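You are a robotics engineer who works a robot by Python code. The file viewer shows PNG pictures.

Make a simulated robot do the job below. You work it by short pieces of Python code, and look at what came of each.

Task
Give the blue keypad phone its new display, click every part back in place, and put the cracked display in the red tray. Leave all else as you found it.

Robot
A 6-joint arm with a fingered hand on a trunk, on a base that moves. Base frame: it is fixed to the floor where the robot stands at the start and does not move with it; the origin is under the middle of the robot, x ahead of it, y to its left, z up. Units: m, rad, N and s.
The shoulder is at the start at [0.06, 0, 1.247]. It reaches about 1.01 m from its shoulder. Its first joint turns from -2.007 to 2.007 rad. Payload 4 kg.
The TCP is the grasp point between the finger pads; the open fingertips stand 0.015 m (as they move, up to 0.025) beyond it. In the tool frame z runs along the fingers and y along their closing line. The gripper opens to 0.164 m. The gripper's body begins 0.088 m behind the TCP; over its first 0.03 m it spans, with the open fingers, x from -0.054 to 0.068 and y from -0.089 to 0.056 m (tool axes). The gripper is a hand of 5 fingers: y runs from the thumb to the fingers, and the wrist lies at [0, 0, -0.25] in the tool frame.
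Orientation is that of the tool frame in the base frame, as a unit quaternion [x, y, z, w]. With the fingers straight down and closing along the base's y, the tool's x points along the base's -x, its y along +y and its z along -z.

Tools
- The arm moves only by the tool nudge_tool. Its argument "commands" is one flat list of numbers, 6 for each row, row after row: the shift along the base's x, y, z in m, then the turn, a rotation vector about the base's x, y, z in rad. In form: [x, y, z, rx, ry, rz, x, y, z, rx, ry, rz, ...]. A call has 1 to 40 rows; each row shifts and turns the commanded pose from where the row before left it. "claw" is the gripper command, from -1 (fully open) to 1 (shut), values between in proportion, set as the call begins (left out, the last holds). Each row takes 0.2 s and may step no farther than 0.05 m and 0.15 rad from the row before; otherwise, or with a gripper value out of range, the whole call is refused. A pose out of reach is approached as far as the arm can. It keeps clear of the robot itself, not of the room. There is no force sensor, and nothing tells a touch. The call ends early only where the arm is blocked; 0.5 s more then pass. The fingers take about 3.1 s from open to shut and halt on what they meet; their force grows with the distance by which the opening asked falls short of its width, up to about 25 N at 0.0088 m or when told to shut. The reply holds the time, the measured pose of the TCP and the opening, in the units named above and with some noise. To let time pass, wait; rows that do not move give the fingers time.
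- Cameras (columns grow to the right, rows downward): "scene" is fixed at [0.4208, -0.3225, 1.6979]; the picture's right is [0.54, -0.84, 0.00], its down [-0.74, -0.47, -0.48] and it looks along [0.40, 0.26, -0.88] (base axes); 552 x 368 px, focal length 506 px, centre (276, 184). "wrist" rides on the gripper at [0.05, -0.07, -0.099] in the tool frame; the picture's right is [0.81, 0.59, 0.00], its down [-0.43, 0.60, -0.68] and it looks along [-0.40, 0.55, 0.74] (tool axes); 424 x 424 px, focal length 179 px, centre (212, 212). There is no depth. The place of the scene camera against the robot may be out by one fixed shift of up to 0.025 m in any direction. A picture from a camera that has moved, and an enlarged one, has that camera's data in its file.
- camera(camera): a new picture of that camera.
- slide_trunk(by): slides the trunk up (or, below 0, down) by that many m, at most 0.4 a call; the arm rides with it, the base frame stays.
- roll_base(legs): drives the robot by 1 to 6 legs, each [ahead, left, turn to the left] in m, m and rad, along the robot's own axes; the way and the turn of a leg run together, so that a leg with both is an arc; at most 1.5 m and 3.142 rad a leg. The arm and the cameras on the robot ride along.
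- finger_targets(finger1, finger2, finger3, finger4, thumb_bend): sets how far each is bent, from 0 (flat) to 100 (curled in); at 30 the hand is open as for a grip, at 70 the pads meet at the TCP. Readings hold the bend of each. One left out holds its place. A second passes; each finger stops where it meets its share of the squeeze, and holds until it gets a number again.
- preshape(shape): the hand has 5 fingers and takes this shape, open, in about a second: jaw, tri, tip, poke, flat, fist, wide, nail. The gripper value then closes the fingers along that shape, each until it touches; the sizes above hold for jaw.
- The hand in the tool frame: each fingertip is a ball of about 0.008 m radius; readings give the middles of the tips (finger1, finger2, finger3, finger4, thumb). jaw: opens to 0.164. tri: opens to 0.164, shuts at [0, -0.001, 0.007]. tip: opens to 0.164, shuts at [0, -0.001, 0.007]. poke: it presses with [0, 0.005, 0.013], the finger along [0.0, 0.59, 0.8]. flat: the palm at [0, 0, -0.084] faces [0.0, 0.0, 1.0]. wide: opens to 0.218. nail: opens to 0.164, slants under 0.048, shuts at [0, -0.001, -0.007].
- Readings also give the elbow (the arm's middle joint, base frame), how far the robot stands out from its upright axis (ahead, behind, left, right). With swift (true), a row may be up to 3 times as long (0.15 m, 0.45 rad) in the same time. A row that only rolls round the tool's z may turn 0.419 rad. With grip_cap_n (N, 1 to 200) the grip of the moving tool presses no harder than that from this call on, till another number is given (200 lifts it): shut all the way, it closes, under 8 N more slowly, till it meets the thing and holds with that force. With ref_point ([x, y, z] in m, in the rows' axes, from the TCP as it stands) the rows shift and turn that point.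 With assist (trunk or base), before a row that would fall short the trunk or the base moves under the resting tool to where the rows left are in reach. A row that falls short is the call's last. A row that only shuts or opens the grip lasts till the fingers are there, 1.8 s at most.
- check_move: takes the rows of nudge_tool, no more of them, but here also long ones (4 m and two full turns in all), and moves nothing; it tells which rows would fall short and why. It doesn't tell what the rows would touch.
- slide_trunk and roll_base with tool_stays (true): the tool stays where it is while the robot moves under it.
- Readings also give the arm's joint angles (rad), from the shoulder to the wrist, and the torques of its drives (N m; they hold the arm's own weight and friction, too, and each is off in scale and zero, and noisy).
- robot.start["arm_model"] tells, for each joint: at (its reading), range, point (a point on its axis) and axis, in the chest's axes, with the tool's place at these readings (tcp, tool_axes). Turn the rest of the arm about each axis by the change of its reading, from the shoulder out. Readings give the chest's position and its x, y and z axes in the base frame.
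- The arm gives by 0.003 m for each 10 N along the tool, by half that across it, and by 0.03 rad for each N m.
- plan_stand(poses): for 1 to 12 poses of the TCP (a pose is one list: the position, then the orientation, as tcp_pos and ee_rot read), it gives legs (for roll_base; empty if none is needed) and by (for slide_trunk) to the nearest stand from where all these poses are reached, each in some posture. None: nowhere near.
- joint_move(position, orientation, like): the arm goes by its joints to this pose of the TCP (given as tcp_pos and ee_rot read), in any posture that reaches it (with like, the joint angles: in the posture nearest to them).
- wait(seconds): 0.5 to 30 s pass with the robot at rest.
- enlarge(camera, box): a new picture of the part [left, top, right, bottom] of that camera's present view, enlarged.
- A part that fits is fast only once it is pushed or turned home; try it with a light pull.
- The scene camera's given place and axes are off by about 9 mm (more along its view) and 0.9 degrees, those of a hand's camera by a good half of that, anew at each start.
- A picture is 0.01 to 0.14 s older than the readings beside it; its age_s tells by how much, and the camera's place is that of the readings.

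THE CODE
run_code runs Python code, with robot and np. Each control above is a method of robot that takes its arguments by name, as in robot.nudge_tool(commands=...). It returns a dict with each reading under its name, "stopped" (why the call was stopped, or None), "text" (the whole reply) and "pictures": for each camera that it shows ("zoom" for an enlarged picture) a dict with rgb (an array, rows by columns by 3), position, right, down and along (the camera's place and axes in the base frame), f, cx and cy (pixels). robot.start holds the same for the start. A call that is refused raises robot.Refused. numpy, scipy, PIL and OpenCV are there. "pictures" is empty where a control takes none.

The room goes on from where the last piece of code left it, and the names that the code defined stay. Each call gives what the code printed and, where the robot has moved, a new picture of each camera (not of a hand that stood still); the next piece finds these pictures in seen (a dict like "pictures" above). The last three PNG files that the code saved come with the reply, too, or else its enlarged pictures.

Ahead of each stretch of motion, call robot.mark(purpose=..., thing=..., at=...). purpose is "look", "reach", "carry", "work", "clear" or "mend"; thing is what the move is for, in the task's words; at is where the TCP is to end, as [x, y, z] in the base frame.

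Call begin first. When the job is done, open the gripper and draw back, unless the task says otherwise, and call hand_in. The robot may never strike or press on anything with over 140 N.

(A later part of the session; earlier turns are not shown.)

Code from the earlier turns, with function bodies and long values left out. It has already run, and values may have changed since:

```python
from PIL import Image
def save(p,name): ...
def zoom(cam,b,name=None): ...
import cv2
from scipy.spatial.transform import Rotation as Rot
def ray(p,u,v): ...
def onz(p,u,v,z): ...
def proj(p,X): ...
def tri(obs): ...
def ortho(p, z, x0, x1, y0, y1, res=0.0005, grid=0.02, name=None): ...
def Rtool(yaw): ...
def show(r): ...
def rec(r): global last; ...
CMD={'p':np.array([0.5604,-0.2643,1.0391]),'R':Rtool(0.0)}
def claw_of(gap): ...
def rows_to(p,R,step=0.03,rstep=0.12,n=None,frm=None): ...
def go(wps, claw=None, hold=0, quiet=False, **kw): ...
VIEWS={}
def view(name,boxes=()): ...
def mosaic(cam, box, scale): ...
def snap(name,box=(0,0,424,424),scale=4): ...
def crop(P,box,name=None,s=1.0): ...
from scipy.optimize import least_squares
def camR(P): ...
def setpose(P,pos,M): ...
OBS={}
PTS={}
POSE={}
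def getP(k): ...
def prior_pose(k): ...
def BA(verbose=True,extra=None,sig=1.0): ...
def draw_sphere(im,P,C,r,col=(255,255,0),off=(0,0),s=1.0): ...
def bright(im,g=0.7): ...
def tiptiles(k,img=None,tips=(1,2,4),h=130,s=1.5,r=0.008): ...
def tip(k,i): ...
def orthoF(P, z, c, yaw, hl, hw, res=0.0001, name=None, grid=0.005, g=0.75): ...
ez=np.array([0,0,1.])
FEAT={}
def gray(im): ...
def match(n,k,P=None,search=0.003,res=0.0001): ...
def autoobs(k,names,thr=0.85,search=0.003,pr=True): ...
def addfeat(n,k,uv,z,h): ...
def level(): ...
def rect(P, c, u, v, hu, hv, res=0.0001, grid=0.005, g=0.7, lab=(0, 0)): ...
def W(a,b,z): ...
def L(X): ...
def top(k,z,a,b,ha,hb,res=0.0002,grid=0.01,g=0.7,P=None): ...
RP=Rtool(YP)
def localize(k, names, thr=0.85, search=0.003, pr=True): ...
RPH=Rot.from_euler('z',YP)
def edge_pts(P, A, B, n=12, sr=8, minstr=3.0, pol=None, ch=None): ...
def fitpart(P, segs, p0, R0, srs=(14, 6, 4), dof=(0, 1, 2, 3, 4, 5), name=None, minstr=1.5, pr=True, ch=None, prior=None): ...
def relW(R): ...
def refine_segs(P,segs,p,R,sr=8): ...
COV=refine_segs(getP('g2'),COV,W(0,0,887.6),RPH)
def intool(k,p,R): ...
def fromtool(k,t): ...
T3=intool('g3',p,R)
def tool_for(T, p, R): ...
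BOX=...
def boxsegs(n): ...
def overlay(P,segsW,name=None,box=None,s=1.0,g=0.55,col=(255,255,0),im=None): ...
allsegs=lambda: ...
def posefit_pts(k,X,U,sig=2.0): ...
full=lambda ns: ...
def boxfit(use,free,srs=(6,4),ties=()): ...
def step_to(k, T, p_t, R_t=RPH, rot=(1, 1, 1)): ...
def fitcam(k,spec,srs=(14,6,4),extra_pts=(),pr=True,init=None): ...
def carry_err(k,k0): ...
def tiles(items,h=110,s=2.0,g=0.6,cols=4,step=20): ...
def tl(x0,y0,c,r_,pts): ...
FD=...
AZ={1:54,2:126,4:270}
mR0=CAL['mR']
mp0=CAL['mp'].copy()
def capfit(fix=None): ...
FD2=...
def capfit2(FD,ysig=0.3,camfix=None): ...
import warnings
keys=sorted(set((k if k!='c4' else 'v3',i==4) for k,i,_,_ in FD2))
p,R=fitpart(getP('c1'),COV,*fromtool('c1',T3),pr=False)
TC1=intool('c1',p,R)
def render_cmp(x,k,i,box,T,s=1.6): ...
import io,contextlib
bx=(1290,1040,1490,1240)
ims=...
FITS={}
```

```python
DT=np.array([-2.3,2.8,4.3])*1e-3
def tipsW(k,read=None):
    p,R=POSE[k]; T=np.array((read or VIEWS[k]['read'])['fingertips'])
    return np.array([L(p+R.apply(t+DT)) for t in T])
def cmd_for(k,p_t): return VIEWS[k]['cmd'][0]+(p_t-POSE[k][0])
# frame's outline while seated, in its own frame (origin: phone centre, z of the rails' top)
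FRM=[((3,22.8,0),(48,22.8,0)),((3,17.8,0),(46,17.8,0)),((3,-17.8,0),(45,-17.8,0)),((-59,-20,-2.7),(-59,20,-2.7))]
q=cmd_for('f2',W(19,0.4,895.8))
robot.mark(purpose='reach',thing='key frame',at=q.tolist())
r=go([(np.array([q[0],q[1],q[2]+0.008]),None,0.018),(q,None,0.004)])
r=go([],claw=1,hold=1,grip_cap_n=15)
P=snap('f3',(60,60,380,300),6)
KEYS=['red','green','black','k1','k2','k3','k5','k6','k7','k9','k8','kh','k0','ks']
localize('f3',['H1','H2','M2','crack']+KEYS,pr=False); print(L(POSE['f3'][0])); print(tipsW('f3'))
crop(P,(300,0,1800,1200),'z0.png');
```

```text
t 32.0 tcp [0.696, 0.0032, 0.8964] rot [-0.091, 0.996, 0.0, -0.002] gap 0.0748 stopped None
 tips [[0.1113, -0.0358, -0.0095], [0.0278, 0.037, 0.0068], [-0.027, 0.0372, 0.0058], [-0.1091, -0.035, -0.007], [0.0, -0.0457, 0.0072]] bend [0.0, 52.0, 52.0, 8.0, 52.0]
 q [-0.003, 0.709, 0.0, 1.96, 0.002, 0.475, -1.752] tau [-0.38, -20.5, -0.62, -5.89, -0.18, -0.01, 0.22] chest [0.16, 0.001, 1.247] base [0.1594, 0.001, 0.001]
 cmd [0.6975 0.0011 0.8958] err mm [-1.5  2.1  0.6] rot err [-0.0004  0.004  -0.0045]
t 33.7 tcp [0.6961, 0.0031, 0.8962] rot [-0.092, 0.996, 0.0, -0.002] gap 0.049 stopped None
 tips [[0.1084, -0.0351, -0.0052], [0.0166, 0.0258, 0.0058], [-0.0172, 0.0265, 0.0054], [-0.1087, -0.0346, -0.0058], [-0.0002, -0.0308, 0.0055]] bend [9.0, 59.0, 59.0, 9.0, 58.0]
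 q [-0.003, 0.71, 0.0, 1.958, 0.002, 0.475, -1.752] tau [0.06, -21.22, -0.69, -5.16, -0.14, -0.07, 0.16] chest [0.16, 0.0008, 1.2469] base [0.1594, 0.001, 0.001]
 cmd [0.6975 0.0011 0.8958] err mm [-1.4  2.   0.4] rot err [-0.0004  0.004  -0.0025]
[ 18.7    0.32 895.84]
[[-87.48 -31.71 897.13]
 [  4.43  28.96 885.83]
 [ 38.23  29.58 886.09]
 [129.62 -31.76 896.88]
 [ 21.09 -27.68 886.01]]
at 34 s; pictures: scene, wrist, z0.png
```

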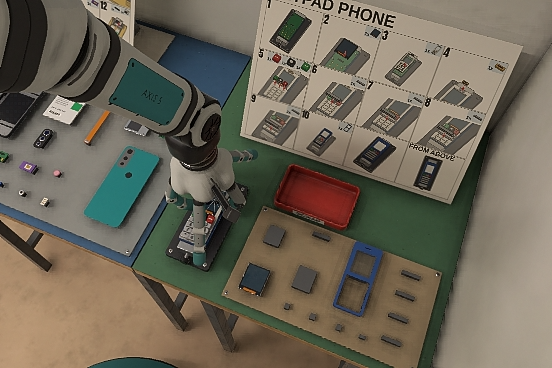

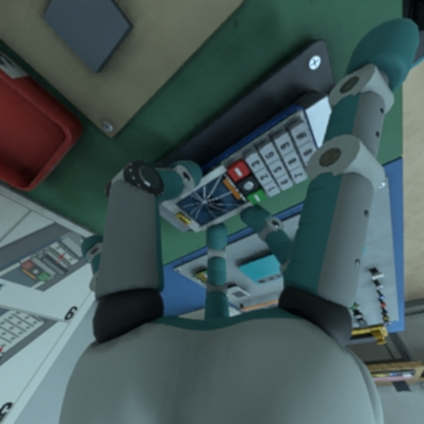

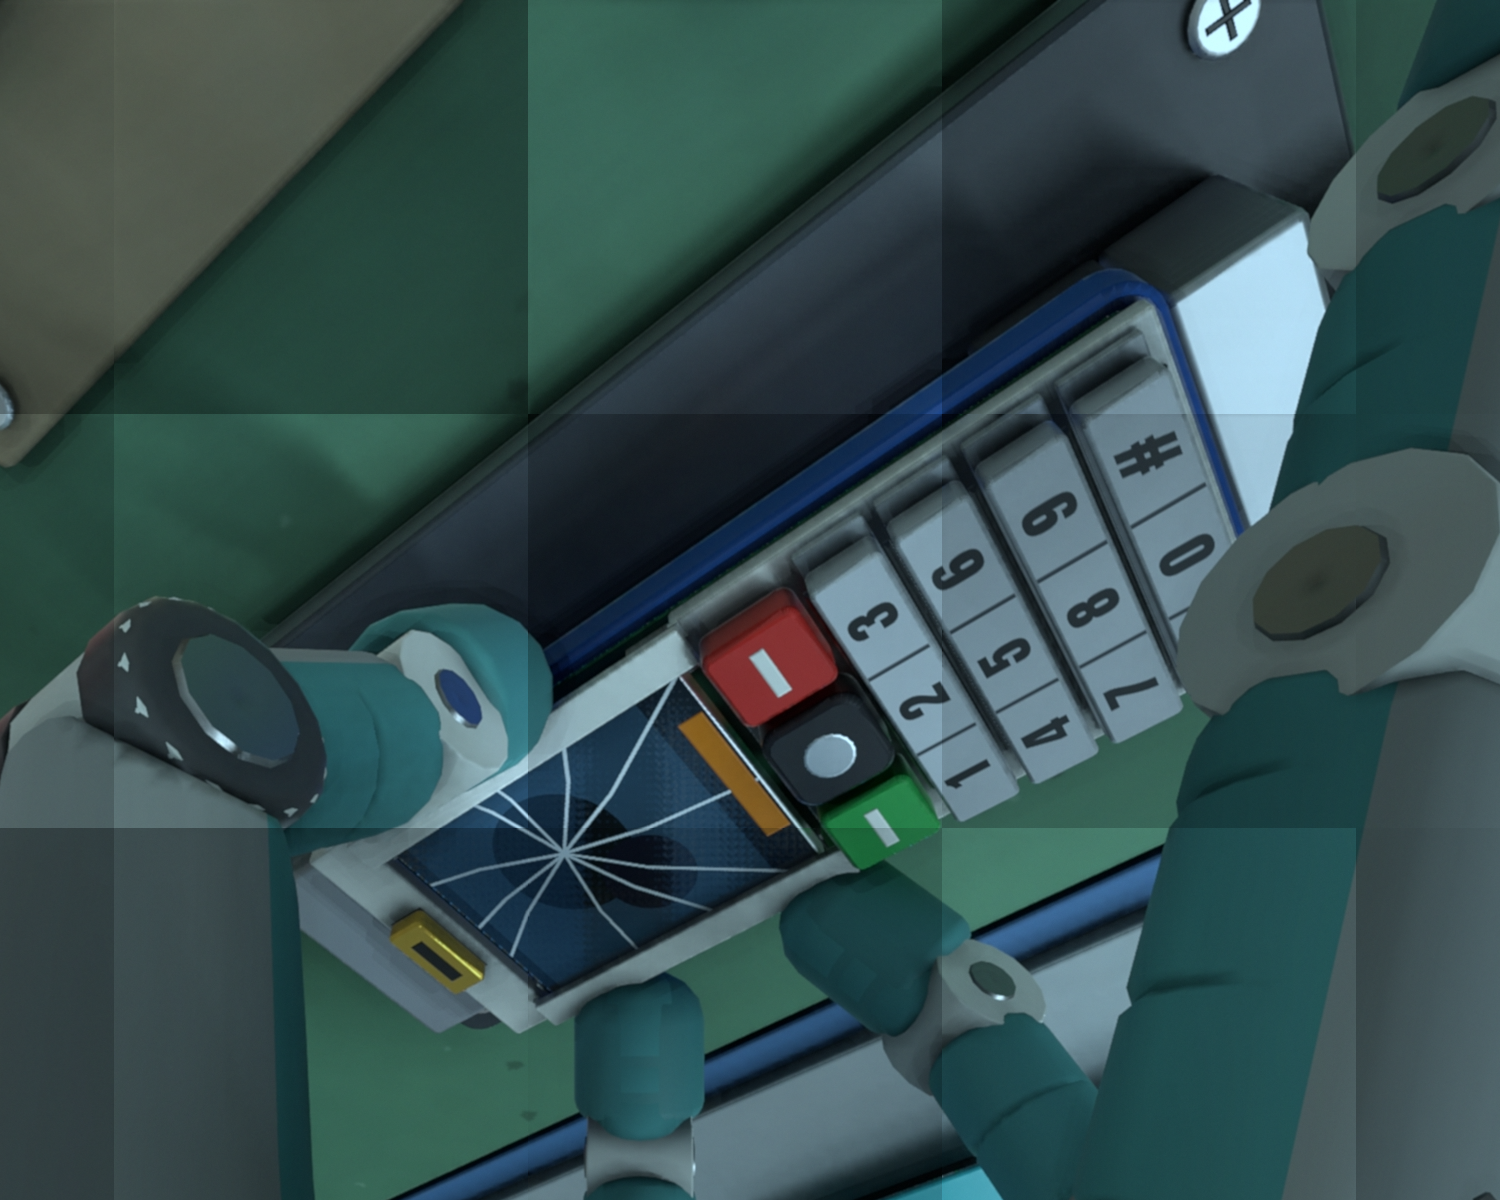

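```python
F0=CMD['p'].copy()
robot.mark(purpose='work',thing='pull the key frame off',at=(F0+0.004*ez).tolist())
r=go([(F0+0.004*ez,None,0.0008)])
P=snap('f4',(60,60,380,300),6)
localize('f4',['H1','H2','M2','crack'],pr=True); print(tipsW('f4'))
def partpose(k,names,p0=None,R0=None,search=0.004,pr=True,thr=0.85):
    # rigid move of a group of features (as mapped when seated) seen in view k; pose of the frame origin W(0,0,885)
    O=W(0,0,885); loc={n:RPH.inv().apply(PTS[n]-O) for n in names}
    p=O if p0 is None else p0; R=RPH if R0 is None else R0
    P=getP(k)
    for it in range(3):
        # a virtual camera that sees the moved part where it was mapped
        Rv=RPH*R.inv(); Pv=setpose(P,O+Rv.apply(P['position']-p),Rv.as_matrix()@camR(P))
        ob={}
        for n in names:
            u,v=proj(Pv,PTS[n]);H,W_=P['rgb'].shape[:2]
            if not(15<u<W_-15 and 15<v<H-15): continue
            uv,sc=match(n,k,P=Pv,search=search if it==0 else 0.001)
            if uv is not None and sc>thr: ob[n]=uv
        X=np.array([loc[n] for n in ob]);U=np.array(list(ob.values()))
        def f(x): return (proj(P,p+x[:3]+(Rot.from_rotvec(x[3:])*R).apply(X))-U).ravel()
        s=least_squares(f,np.zeros(6),x_scale=0.001,loss='soft_l1',f_scale=0.7); p=p+s.x[:3];R=Rot.from_rotvec(s.x[3:])*R
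    if pr: print(k,'part',L(p),relW(R),'n',len(ob),'max res',np.round(np.abs(s.fun).max(),2),list(ob))
    return p,R
p,R=partpose('f4',KEYS)
crop(P,(300,0,1800,1200),'z0.png');
```

```text
t 35.2 tcp [0.6972, 0.0038, 0.8997] rot [-0.092, 0.996, 0.001, -0.002] gap 0.0445 stopped None
 tips [[0.0925, -0.0291, 0.0046], [0.0154, 0.0218, 0.0046], [-0.0137, 0.0213, 0.004], [-0.0958, -0.0312, 0.0021], [-0.0001, -0.0249, 0.0041]] bend [24.0, 62.0, 62.0, 21.0, 60.0]
 q [-0.003, 0.7, 0.0, 1.96, 0.007, 0.483, -1.756] tau [1.61, -19.58, -0.61, -4.34, -0.34, 0.2, 0.13] chest [0.1598, 0.0012, 1.247] base [0.1595, 0.001, 0.001]
 cmd [0.6975 0.0011 0.8998] err mm [-0.3  2.7 -0.1] rot err [ 0.0016  0.0042 -0.0025]
Traceback (most recent call last):
  File "code44", line 5, in <module>
    localize('f4',['H1','H2','M2','crack'],pr=True); print(tipsW('f4'))
    ~~~~~~~~^^^^^^^^^^^^^^^^^^^^^^^^^^^^^^^^^^^^^^^
  File "code24", line 11, in localize
    s=least_squares(f,np.zeros(6),x_scale=0.001,loss='soft_l1',f_scale=2);f(s.x)
  File "code24", line 10, in f
    return np.concatenate([(proj(getP(k),X)-U).ravel()/0.7,x[:3]/0.001,x[3:]/0.002])
                            ~~~~^^^^^^^^^^^
  File "code7", line 11, in proj
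    X=np.asarray(X,float)-p['position']
      ~~~~~~~~~~~~~~~~~~~^~~~~~~~~~~~~~
ValueError: operands could not be broadcast together with shapes (0,) (3,)
at 35 s; pictures: scene, wrist, 498_zoom.png, 499_zoom.png, 500_zoom.png
```

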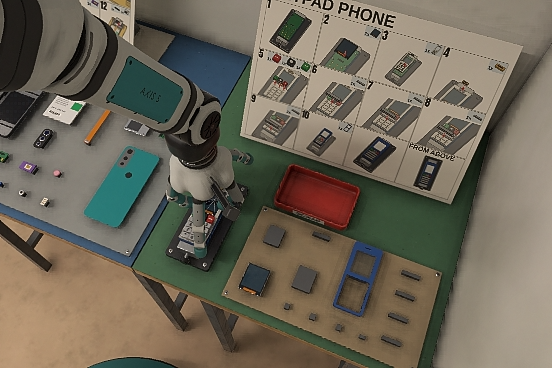

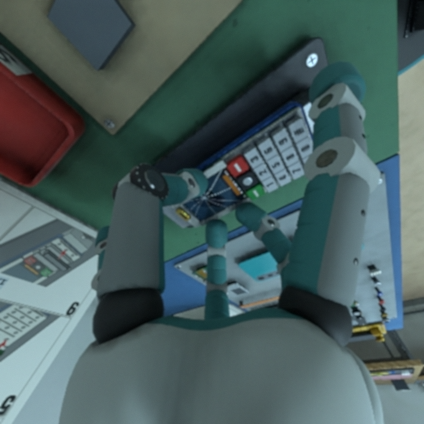

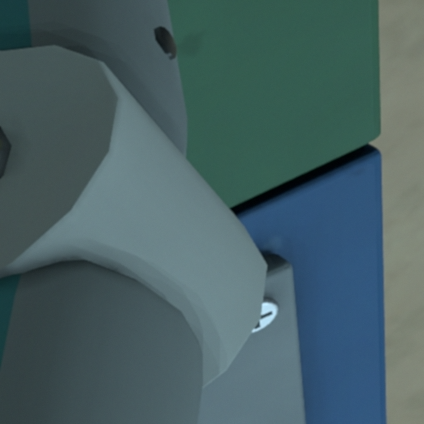

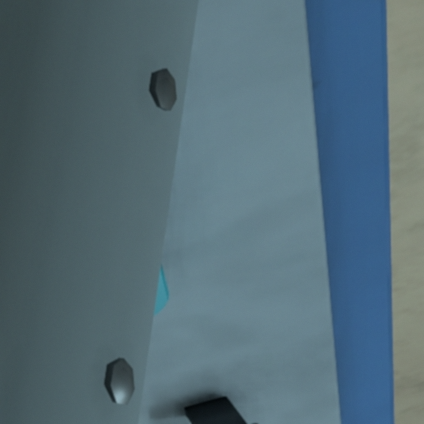

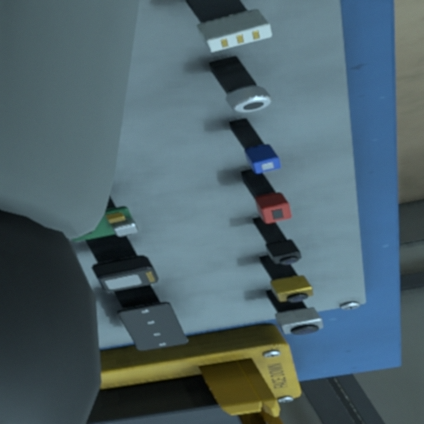

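```python
P=snap('f4',(20,20,380,300),6)
localize('f4',['H1','H2','M2'],pr=True); print(tipsW('f4'))
def partpose(k,names,p0=None,R0=None,search=0.004,pr=True,thr=0.85):
    O=W(0,0,885); loc={n:RPH.inv().apply(PTS[n]-O) for n in names}
    p=O if p0 is None else p0; R=RPH if R0 is None else R0
    P=getP(k)
    for it in range(3):
        Rv=RPH*R.inv(); Pv=setpose(P,O+Rv.apply(P['position']-p),Rv.as_matrix()@camR(P))
        ob={}
        for n in names:
            u,v=proj(Pv,PTS[n]);H,W_=P['rgb'].shape[:2]
            if not(15<u<W_-15 and 15<v<H-15): continue
            uv,sc=match(n,k,P=Pv,search=search if it==0 else 0.001)
            if uv is not None and sc>thr: ob[n]=uv
        X=np.array([loc[n] for n in ob]);U=np.array(list(ob.values()))
        def f(x): return (proj(P,p+x[:3]+(Rot.from_rotvec(x[3:])*R).apply(X))-U).ravel()
        s=least_squares(f,np.zeros(6),x_scale=0.001,loss='soft_l1',f_scale=0.7); p=p+s.x[:3];R=Rot.from_rotvec(s.x[3:])*R
    if pr: print(k,'part',L(p),relW(R),'n',len(ob),'max res',np.round(np.abs(s.fun).max(),2),list(ob))
    return p,R
crop(P,(540,140,2040,1440),'z0.png');
p,R=partpose('f4',KEYS)
```

```text
f4 H1:0.95
f4 tcp [ 18.9    1.32 899.63] -cmd [-0.59  2.81 -0.17] rot vs RP (a,b,z) [ 0.0024  0.0036 -0.0024] res {'H1': [-0.0, -0.0]}
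[[-71.4  -24.74 891.  ]
 [  5.83  25.97 890.84]
 [ 34.93  25.4  891.33]
 [116.91 -27.3  892.81]
 [ 21.22 -20.76 891.17]]
f4 part [ -0.23   0.37 884.08] [ 0.0005 -0.0001  0.    ] n 13 max res 0.34 ['red', 'green', 'black', 'k1', 'k2', 'k3', 'k5', 'k6', 'k7', 'k9', 'k8', 'kh', 'k0']
at 35 s; pictures: z0.png
```

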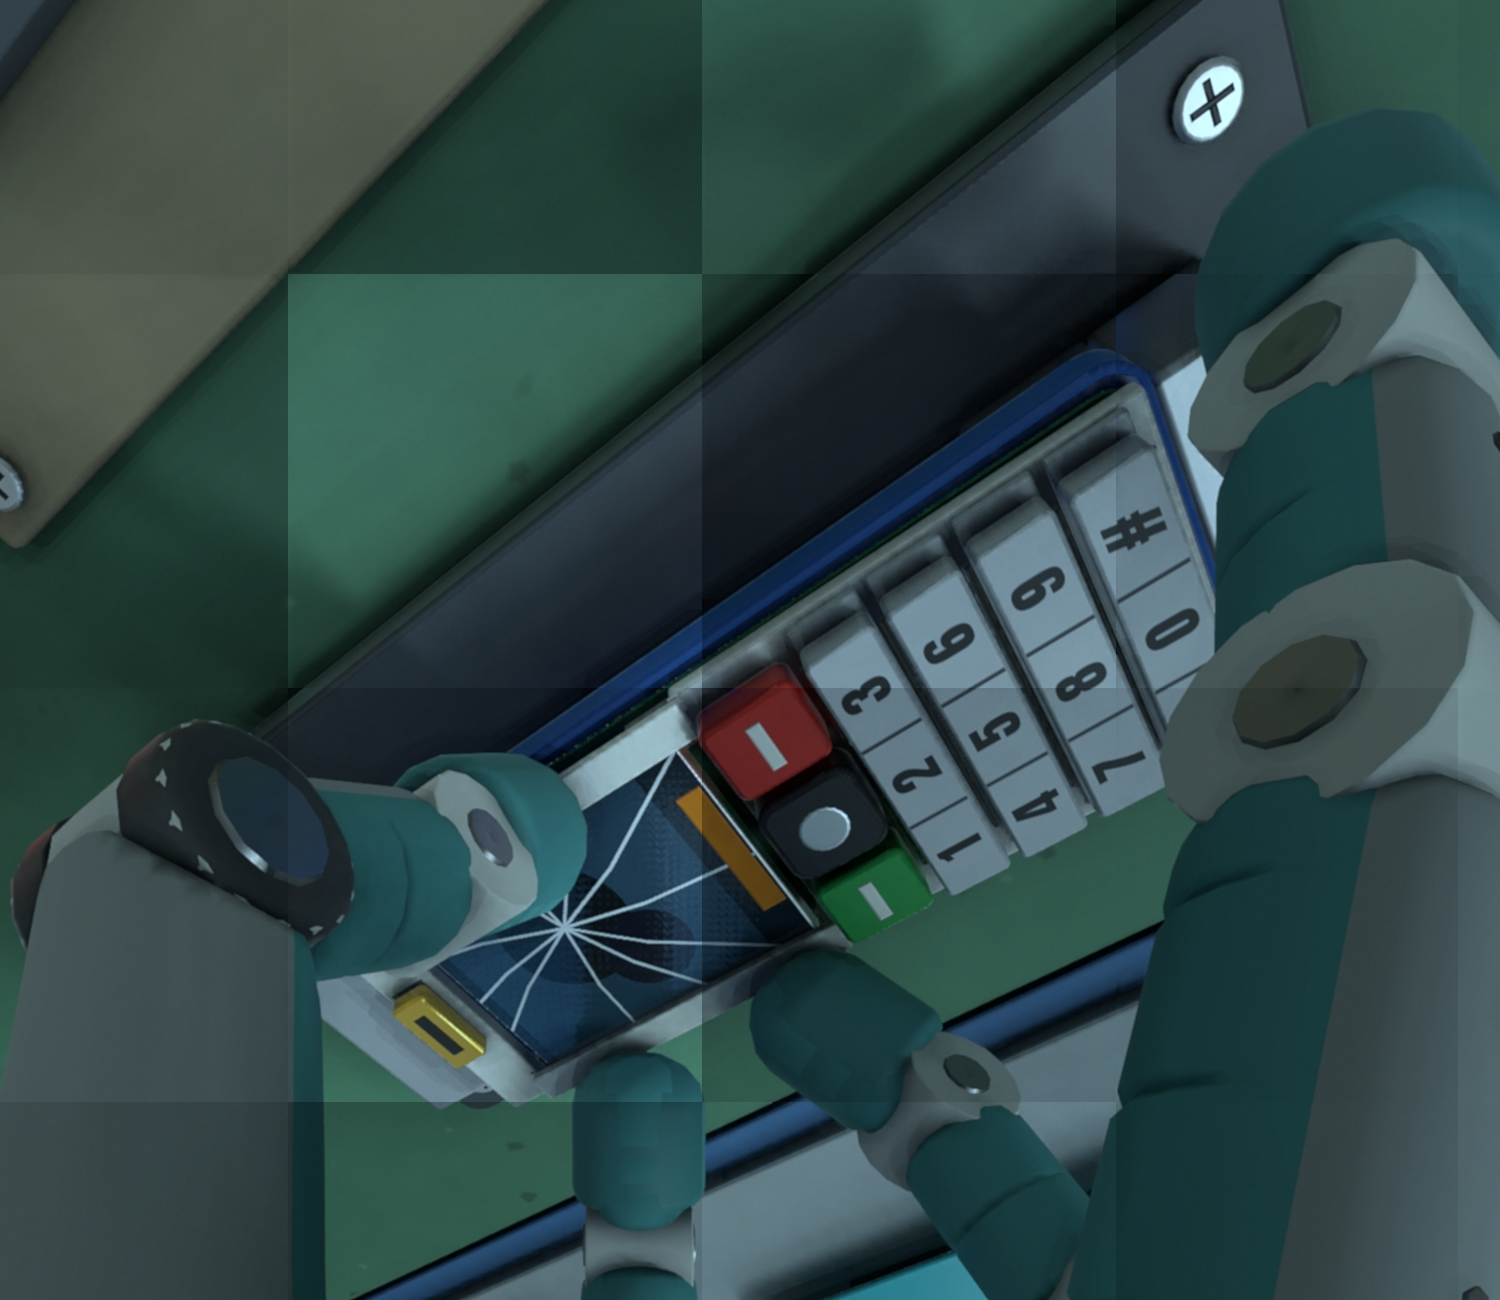

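```python
localize('f4',['H1']+KEYS,pr=False); print(L(POSE['f4'][0]),(POSE['f4'][0]-VIEWS['f4']['cmd'][0])*1e3)
q=cmd_for('f3',W(20.7,1.1,897))
robot.mark(purpose='mend',thing='grip on the key frame',at=cmd_for('f3',W(20.7,1.1,889.7)).tolist())
r=rec(robot.preshape(shape='nail')); show(r)
r=go([],claw=claw_of(0.051),hold=2)
P=snap('f5',(20,20,380,300),6)
localize('f5',['H1','M2','crack']+KEYS,pr=False); print(L(POSE['f5'][0])); print(tipsW('f5'))
crop(P,(540,140,2040,1440),'z0.png');
```

```text
[ 19.13   1.   900.46] [-0.30472469  2.53298172  0.65691202]
t 36.1 tcp [0.697, 0.0025, 0.9009] rot [-0.092, 0.996, -0.001, -0.003] gap 0.1544 stopped None
 tips [[0.1117, -0.0358, -0.0104], [0.0479, 0.0655, 0.0098], [-0.0501, 0.0693, 0.0079], [-0.11, -0.0356, -0.0098], [-0.0002, -0.0848, 0.0093]] bend [1.0, 34.0, 32.0, 9.0, 32.0]
 q [-0.003, 0.7, 0.0, 1.963, 0.002, 0.482, -1.751] tau [0.25, -21.33, -1.03, -5.41, -0.08, -0.05, 0.07] chest [0.1601, 0.0008, 1.2469] base [0.1595, 0.0009, 0.001]
t 39.3 tcp [0.6971, 0.0029, 0.901] rot [-0.092, 0.996, -0.001, -0.002] gap 0.0509 stopped None
 tips [[0.1098, -0.0359, -0.0075], [0.02, 0.0272, -0.0068], [-0.0202, 0.0275, -0.0062], [-0.1131, -0.0356, -0.0109], [0.0002, -0.0338, -0.0053]] bend [3.0, 61.0, 61.0, 0.0, 51.0]
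 q [-0.003, 0.7, 0.0, 1.962, 0.002, 0.482, -1.752] tau [0.34, -20.99, -0.49, -5.77, -0.09, -0.02, 0.18] chest [0.1599, 0.0009, 1.247] base [0.1594, 0.001, 0.001]
 cmd [0.6975 0.0011 0.8998] err mm [-0.4  1.8  1.2] rot err [-0.0024  0.0038 -0.0025]
[ 18.57   0.38 899.97]
[[-89.02 -32.4  903.57]
 [  0.97  30.43 902.53]
 [ 41.16  30.61 901.79]
 [133.89 -32.76 906.16]
 [ 20.58 -30.63 900.97]]
at 39 s; pictures: scene, wrist, z0.png
```

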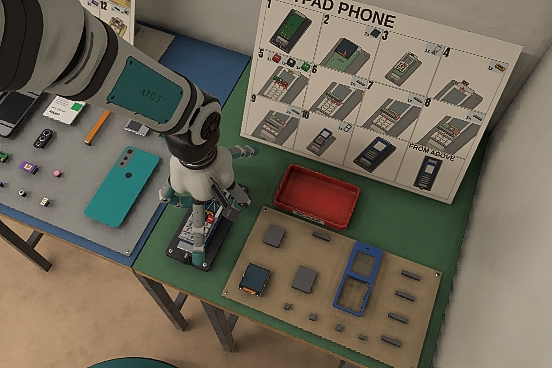

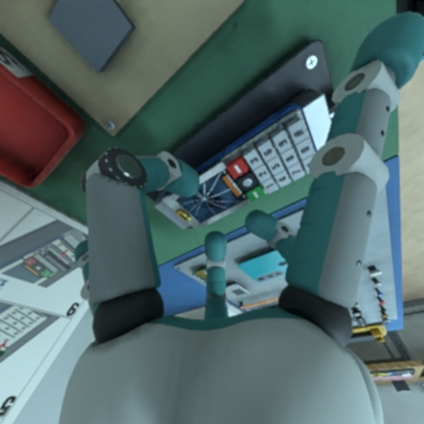

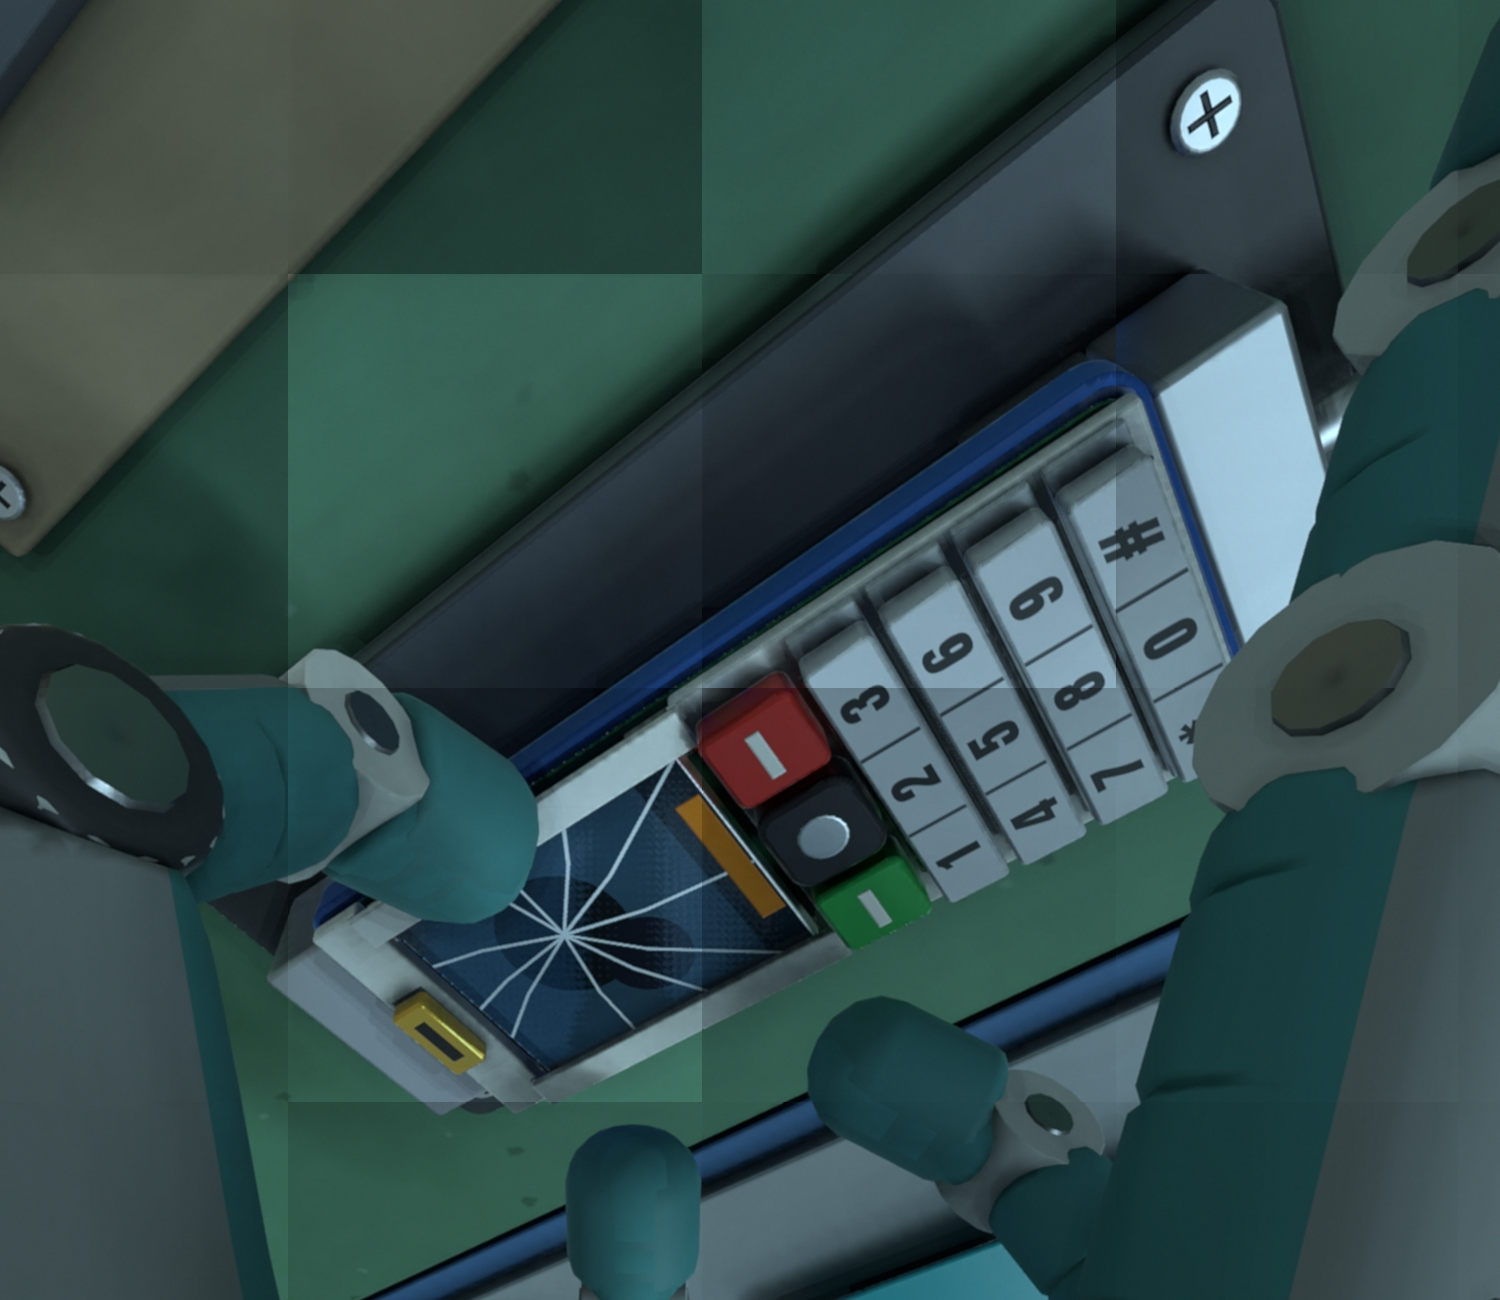

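```python
q=cmd_for('f5',W(20.7,1.0,889.7))
r=go([(np.array([q[0],q[1],q[2]+0.006]),None,0.005),(q,None,0.002)])
P=snap('f6',(20,20,380,300),6)
localize('f6',['H1','M2','crack']+KEYS,pr=False); print(L(POSE['f6'][0]),(POSE['f6'][0]-VIEWS['f6']['cmd'][0])*1e3); print(tipsW('f6'))
crop(P,(640,640,1640,1440),'z0.png');
```

```text
t 40.5 tcp [0.6992, 0.0051, 0.8885] rot [-0.092, 0.996, -0.001, -0.002] gap 0.0506 stopped None
 tips [[0.1112, -0.0363, -0.0097], [0.02, 0.0272, -0.0068], [-0.0202, 0.0275, -0.0062], [-0.1131, -0.0356, -0.0109], [0.0002, -0.0338, -0.0053]] bend [0.0, 61.0, 61.0, 0.0, 51.0]
 q [-0.005, 0.73, 0.0, 1.946, 0.002, 0.468, -1.749] tau [0.28, -21.56, -0.66, -5.54, -0.2, -0.05, 0.17] chest [0.16, 0.0009, 1.247] base [0.1594, 0.001, 0.001]
 cmd [0.6995 0.0021 0.8895] err mm [-0.3  3.  -1. ] rot err [-0.0024  0.0038 -0.0025]
[ 21.41   0.98 888.92] [-0.04230294  1.92694099 -0.61505344]
[[-87.57 -32.21 894.73]
 [  3.8   31.03 891.48]
 [ 44.    31.21 890.73]
 [136.73 -32.16 895.1 ]
 [ 23.42 -30.03 889.92]]
at 41 s; pictures: scene, wrist, z0.png
```

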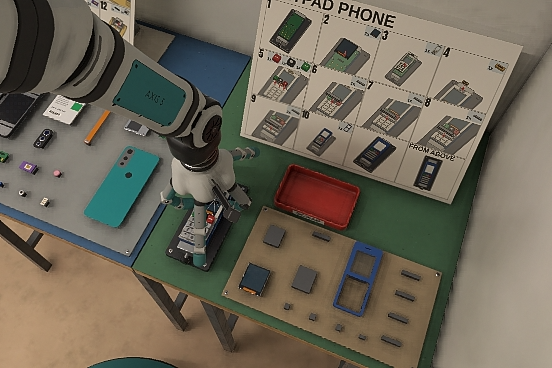

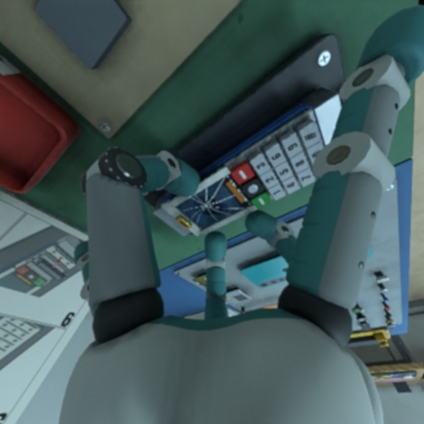

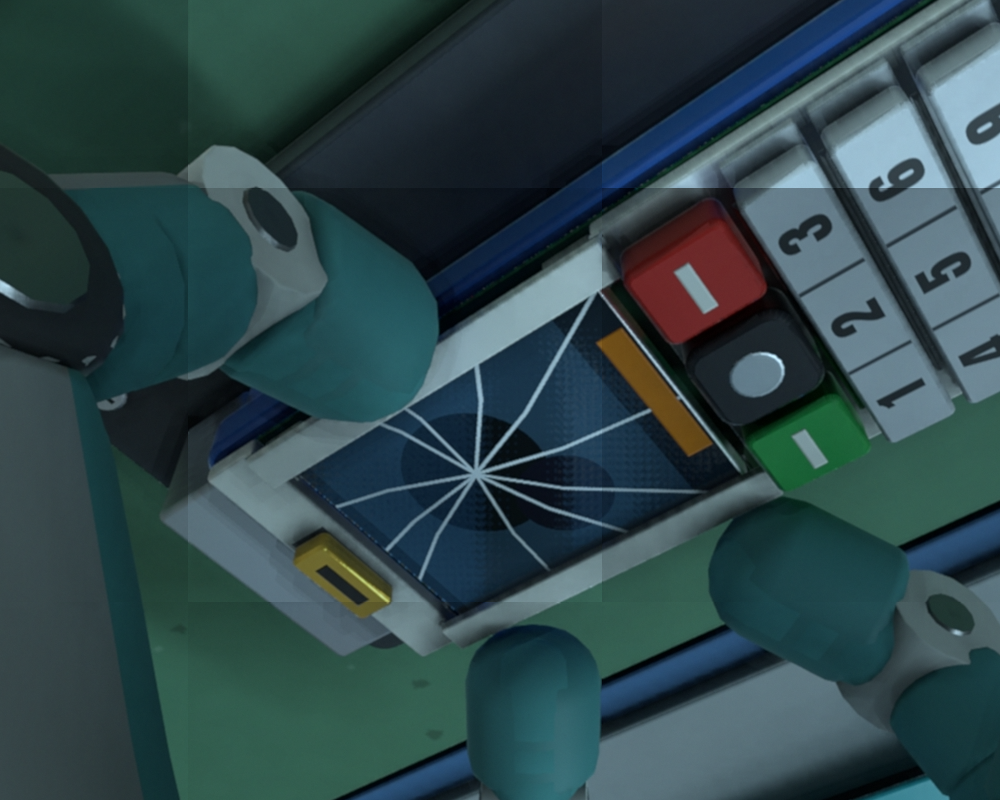

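```python
r=go([],claw=claw_of(0.030),hold=1,grip_cap_n=10)
P=snap('f7',(20,20,380,300),6)
localize('f7',['H1','M2','crack']+KEYS,pr=False); print(L(POSE['f7'][0]),(POSE['f7'][0]-VIEWS['f7']['cmd'][0])*1e3); print(tipsW('f7'))
crop(P,(640,640,1640,1440),'z0.png');
```

```text
t 41.6 tcp [0.6994, 0.0046, 0.888] rot [-0.092, 0.996, -0.002, -0.001] gap 0.0463 stopped None
 tips [[0.1068, -0.0349, -0.0062], [0.0187, 0.025, -0.0065], [-0.017, 0.0252, -0.0075], [-0.1059, -0.0346, -0.0051], [0.0015, -0.0305, -0.0065]] bend [10.0, 63.0, 64.0, 12.0, 52.0]
 q [-0.007, 0.731, 0.0, 1.946, -0.003, 0.466, -1.745] tau [-0.53, -22.0, -0.63, -5.02, 0.18, 0.08, 0.12] chest [0.1602, 0.0007, 1.2469] base [0.1595, 0.001, 0.001]
 cmd [0.6995 0.0021 0.8895] err mm [-0.1  2.5 -1.5] rot err [-0.0042  0.0016 -0.0025]
[ 21.46   0.45 888.47] [ 0.11015461  1.4165288  -1.06133442]
[[-83.13 -31.33 890.71]
 [  5.15  28.3  890.65]
 [ 40.86  28.39 891.56]
 [129.57 -31.68 889.09]
 [ 22.18 -27.25 890.74]]
at 42 s; pictures: scene, wrist, z0.png
```

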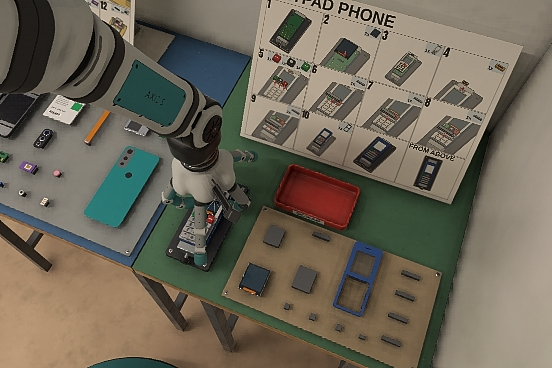

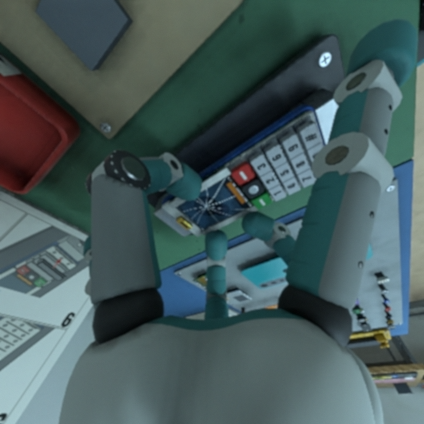

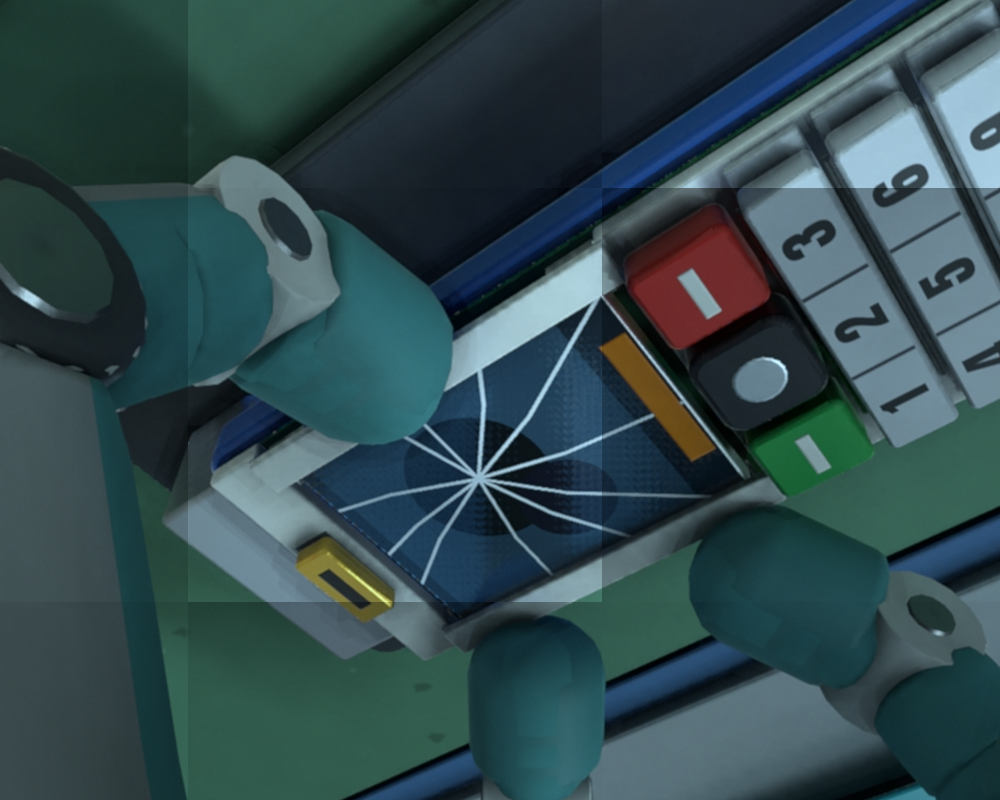

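```python
F0=CMD['p'].copy()
robot.mark(purpose='work',thing='pull the key frame off',at=(F0+0.006*ez).tolist())
FIXP=['H1','M2','crack']
def pullstep(k,dz,step=0.001,fix=None,names=None):
    r=go([(CMD['p']+dz*ez,None,step)],quiet=True)
    P=snap(k,(20,20,380,300),6)
    localize(k,fix or FIXP,pr=False,thr=0.75)
    print(k,'gap',r['finger_gap'],'tau',r['joint torques'],'tcp',L(POSE[k][0]),'-cmd',np.round((POSE[k][0]-VIEWS[k]['cmd'][0])*1e3,2),list(OBS[k]))
    print(tipsW(k)[[1,2,4,0]])
    return P
P=pullstep('f8',0.003)
p,R=partpose('f8',KEYS)
crop(P,(640,340,2040,1440),'z0.png');
```

```text
Traceback (most recent call last):
  File "code49", line 7, in pullstep
    localize(k,fix or FIXP,pr=False,thr=0.75)
    ~~~~~~~~^^^^^^^^^^^^^^^^^^^^^^^^^^^^^^^^^
  File "code24", line 11, in localize
    s=least_squares(f,np.zeros(6),x_scale=0.001,loss='soft_l1',f_scale=2);f(s.x)
  File "code24", line 10, in f
    return np.concatenate([(proj(getP(k),X)-U).ravel()/0.7,x[:3]/0.001,x[3:]/0.002])
                            ~~~~^^^^^^^^^^^
  File "code7", line 11, in proj
    X=np.asarray(X,float)-p['position']
      ~~~~~~~~~~~~~~~~~~~^~~~~~~~~~~~~~
ValueError: operands could not be broadcast together with shapes (0,) (3,)
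at 43 s; pictures: scene, wrist, 662_zoom.png, 663_zoom.png, 664_zoom.png
```

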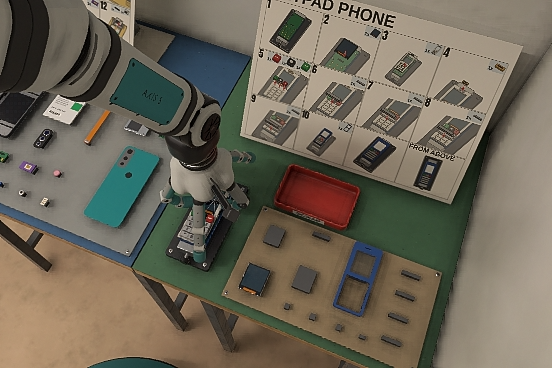

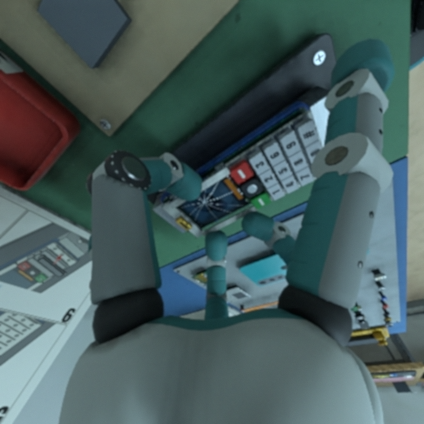

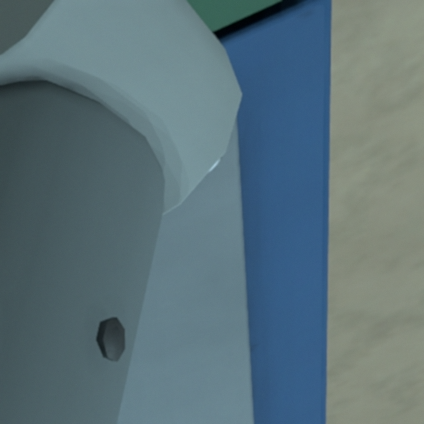

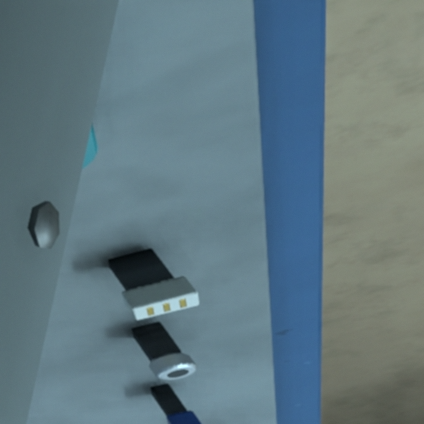

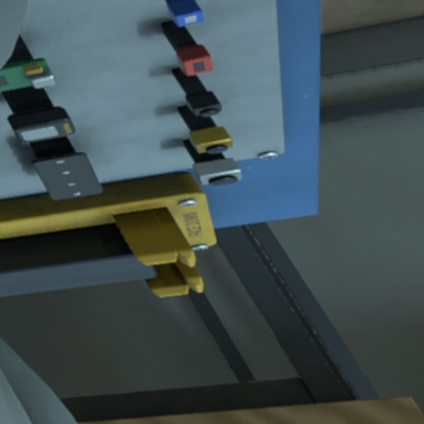

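```python
def addfix(n,k,X,h):
    PTS[n]=np.array(X); FEAT[n]=(k,proj(getP(k),X),h)
P6=getP('f6')
uv,sc=match('H1','f6'); print(sc); addfeat('H1b','f6',uv,PTS['H1'][2],0.0035)
uv,sc=match('M2','f6'); print(sc,uv,proj(P6,PTS['M2'])); addfix('M2b','f6',PTS['M2'],0.004)
a0,a1,b0,b1,z=BOX['blkD']
for n,(a,b) in dict(D1=(a0,b1),D2=(a1,b1),D3=(a1,b0)).items(): addfix(n,'f6',W(a,b,z),0.003)
addfix('Mc','f6',W(63.5,-82.5,850.3),0.003)
im=overlay(P6,allsegs())
for n in ['H1b','M2b','D1','D2','D3','Mc']: cv2.circle(im,tuple(np.round(proj(P6,PTS[n])).astype(int)),6,(255,0,0),1)
Image.fromarray(cv2.resize(im,None,fx=0.7,fy=0.7,interpolation=cv2.INTER_AREA)).save('z1.png')
FIXP=['H1b','M2b','D1','D2','D3']
def localize(k,names,thr=0.85,search=0.004,pr=True):
    p0,R0=prior_pose(k); POSE[k]=(p0,R0)
    for it in range(2):
        OBS[k]={}; autoobs(k,names,thr,search if it==0 else 0.001,pr=(pr and it==1))
        ns=list(OBS[k])
        if not ns: print('no features'); return POSE[k]
        X=np.array([PTS[n] for n in ns]); U=np.array([OBS[k][n] for n in ns])
        def f(x):
            POSE[k]=(p0+x[:3],Rot.from_rotvec(x[3:])*R0)
            return np.concatenate([(proj(getP(k),X)-U).ravel()/0.7,x[:3]/0.0015,x[3:]/0.002])
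        s=least_squares(f,np.zeros(6),x_scale=0.001,loss='soft_l1',f_scale=2);f(s.x)
    p,R=POSE[k]
    if pr: print(k,'tcp',L(p),'-cmd',np.round((p-VIEWS[k]['cmd'][0])*1e3,2),'rot',np.round(RPH.inv().apply((R*RP.inv()).as_rotvec()),4),'res',{n:np.round(proj(getP(k),PTS[n])-OBS[k][n],1).tolist() for n in ns})
    return POSE[k]
for k in ['f5','f7','f8']:
    localize(k,FIXP,thr=0.75); partpose(k,KEYS)
show(last); print(tipsW('f8'))
crop(VIEWS['f8'],(640,340,2040,1440),'z0.png');
```

```text
0.9531129598617554
0.6896423697471619 [502.81073277 637.53201221] [510.22859287 642.6107339 ]
f5 H1b:0.99 M2b:0.99 D2:0.99
f5 tcp [ 18.53   0.49 899.84] -cmd [-0.8   1.92  0.03] rot [-0.0015  0.0036 -0.003 ] res {'H1b': [-0.0, -0.0], 'M2b': [-0.4, 0.1], 'D2': [0.3, -0.0]}
f5 part [ -0.04   0.16 884.74] [-0.0017  0.0012  0.0003] n 13 max res 0.35 ['red', 'green', 'black', 'k1', 'k2', 'k3', 'k5', 'k6', 'k7', 'k9', 'k8', 'kh', 'k0']
f7 H1b:1.00 M2b:0.99 D2:0.98
f7 tcp [ 21.4    0.55 888.33] -cmd [ 0.03  1.51 -1.21] rot [-0.0039  0.0022 -0.0029] res {'H1b': [0.0, 0.0], 'M2b': [-0.3, -0.1], 'D2': [0.2, 0.1]}
f7 part [ -0.06   0.18 884.73] [-0.0019 -0.0001  0.0001] n 10 max res 0.3 ['red', 'green', 'black', 'k1', 'k2', 'k3', 'k5', 'k7', 'k8', 'kh']
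f8 H1b:1.00 M2b:1.00 D2:0.94
f8 tcp [ 20.57   1.94 892.86] -cmd [-1.04  2.72  0.32] rot [-0.0021  0.0036 -0.0023] res {'H1b': [0.0, 0.1], 'M2b': [1.2, -0.2], 'D2': [-0.9, 0.1]}
f8 part [ -0.37  -0.15 890.34] [ 0.0192 -0.0462 -0.0058] n 9 max res 2.8 ['red', 'green', 'black', 'k1', 'k2', 'k5', 'k7', 'k8', 'kh']
t 42.7 tcp [0.6999, 0.0053, 0.8917] rot [-0.092, 0.996, -0.001, -0.001] gap 0.0465 stopped None
 tips [[0.1014, -0.0332, -0.0013], [0.0168, 0.0249, -0.0062], [-0.0165, 0.025, -0.0087], [-0.1025, -0.0332, -0.0016], [0.0015, -0.0305, -0.0065]] bend [17.0, 63.0, 64.0, 15.0, 52.0]
 q [-0.007, 0.719, 0.0, 1.951, 0.0, 0.471, -1.747] tau [0.77, -20.7, -0.72, -5.93, -0.08, 0.11, 0.1] chest [0.1598, 0.0011, 1.247] base [0.1594, 0.001, 0.001]
[[-78.61 -28.24 890.28]
 [  6.14  29.67 894.75]
 [ 39.45  29.7  897.13]
 [125.29 -28.71 889.85]
 [ 21.32 -25.76 895.11]]
at 43 s; pictures: z1.png, z0.png
```

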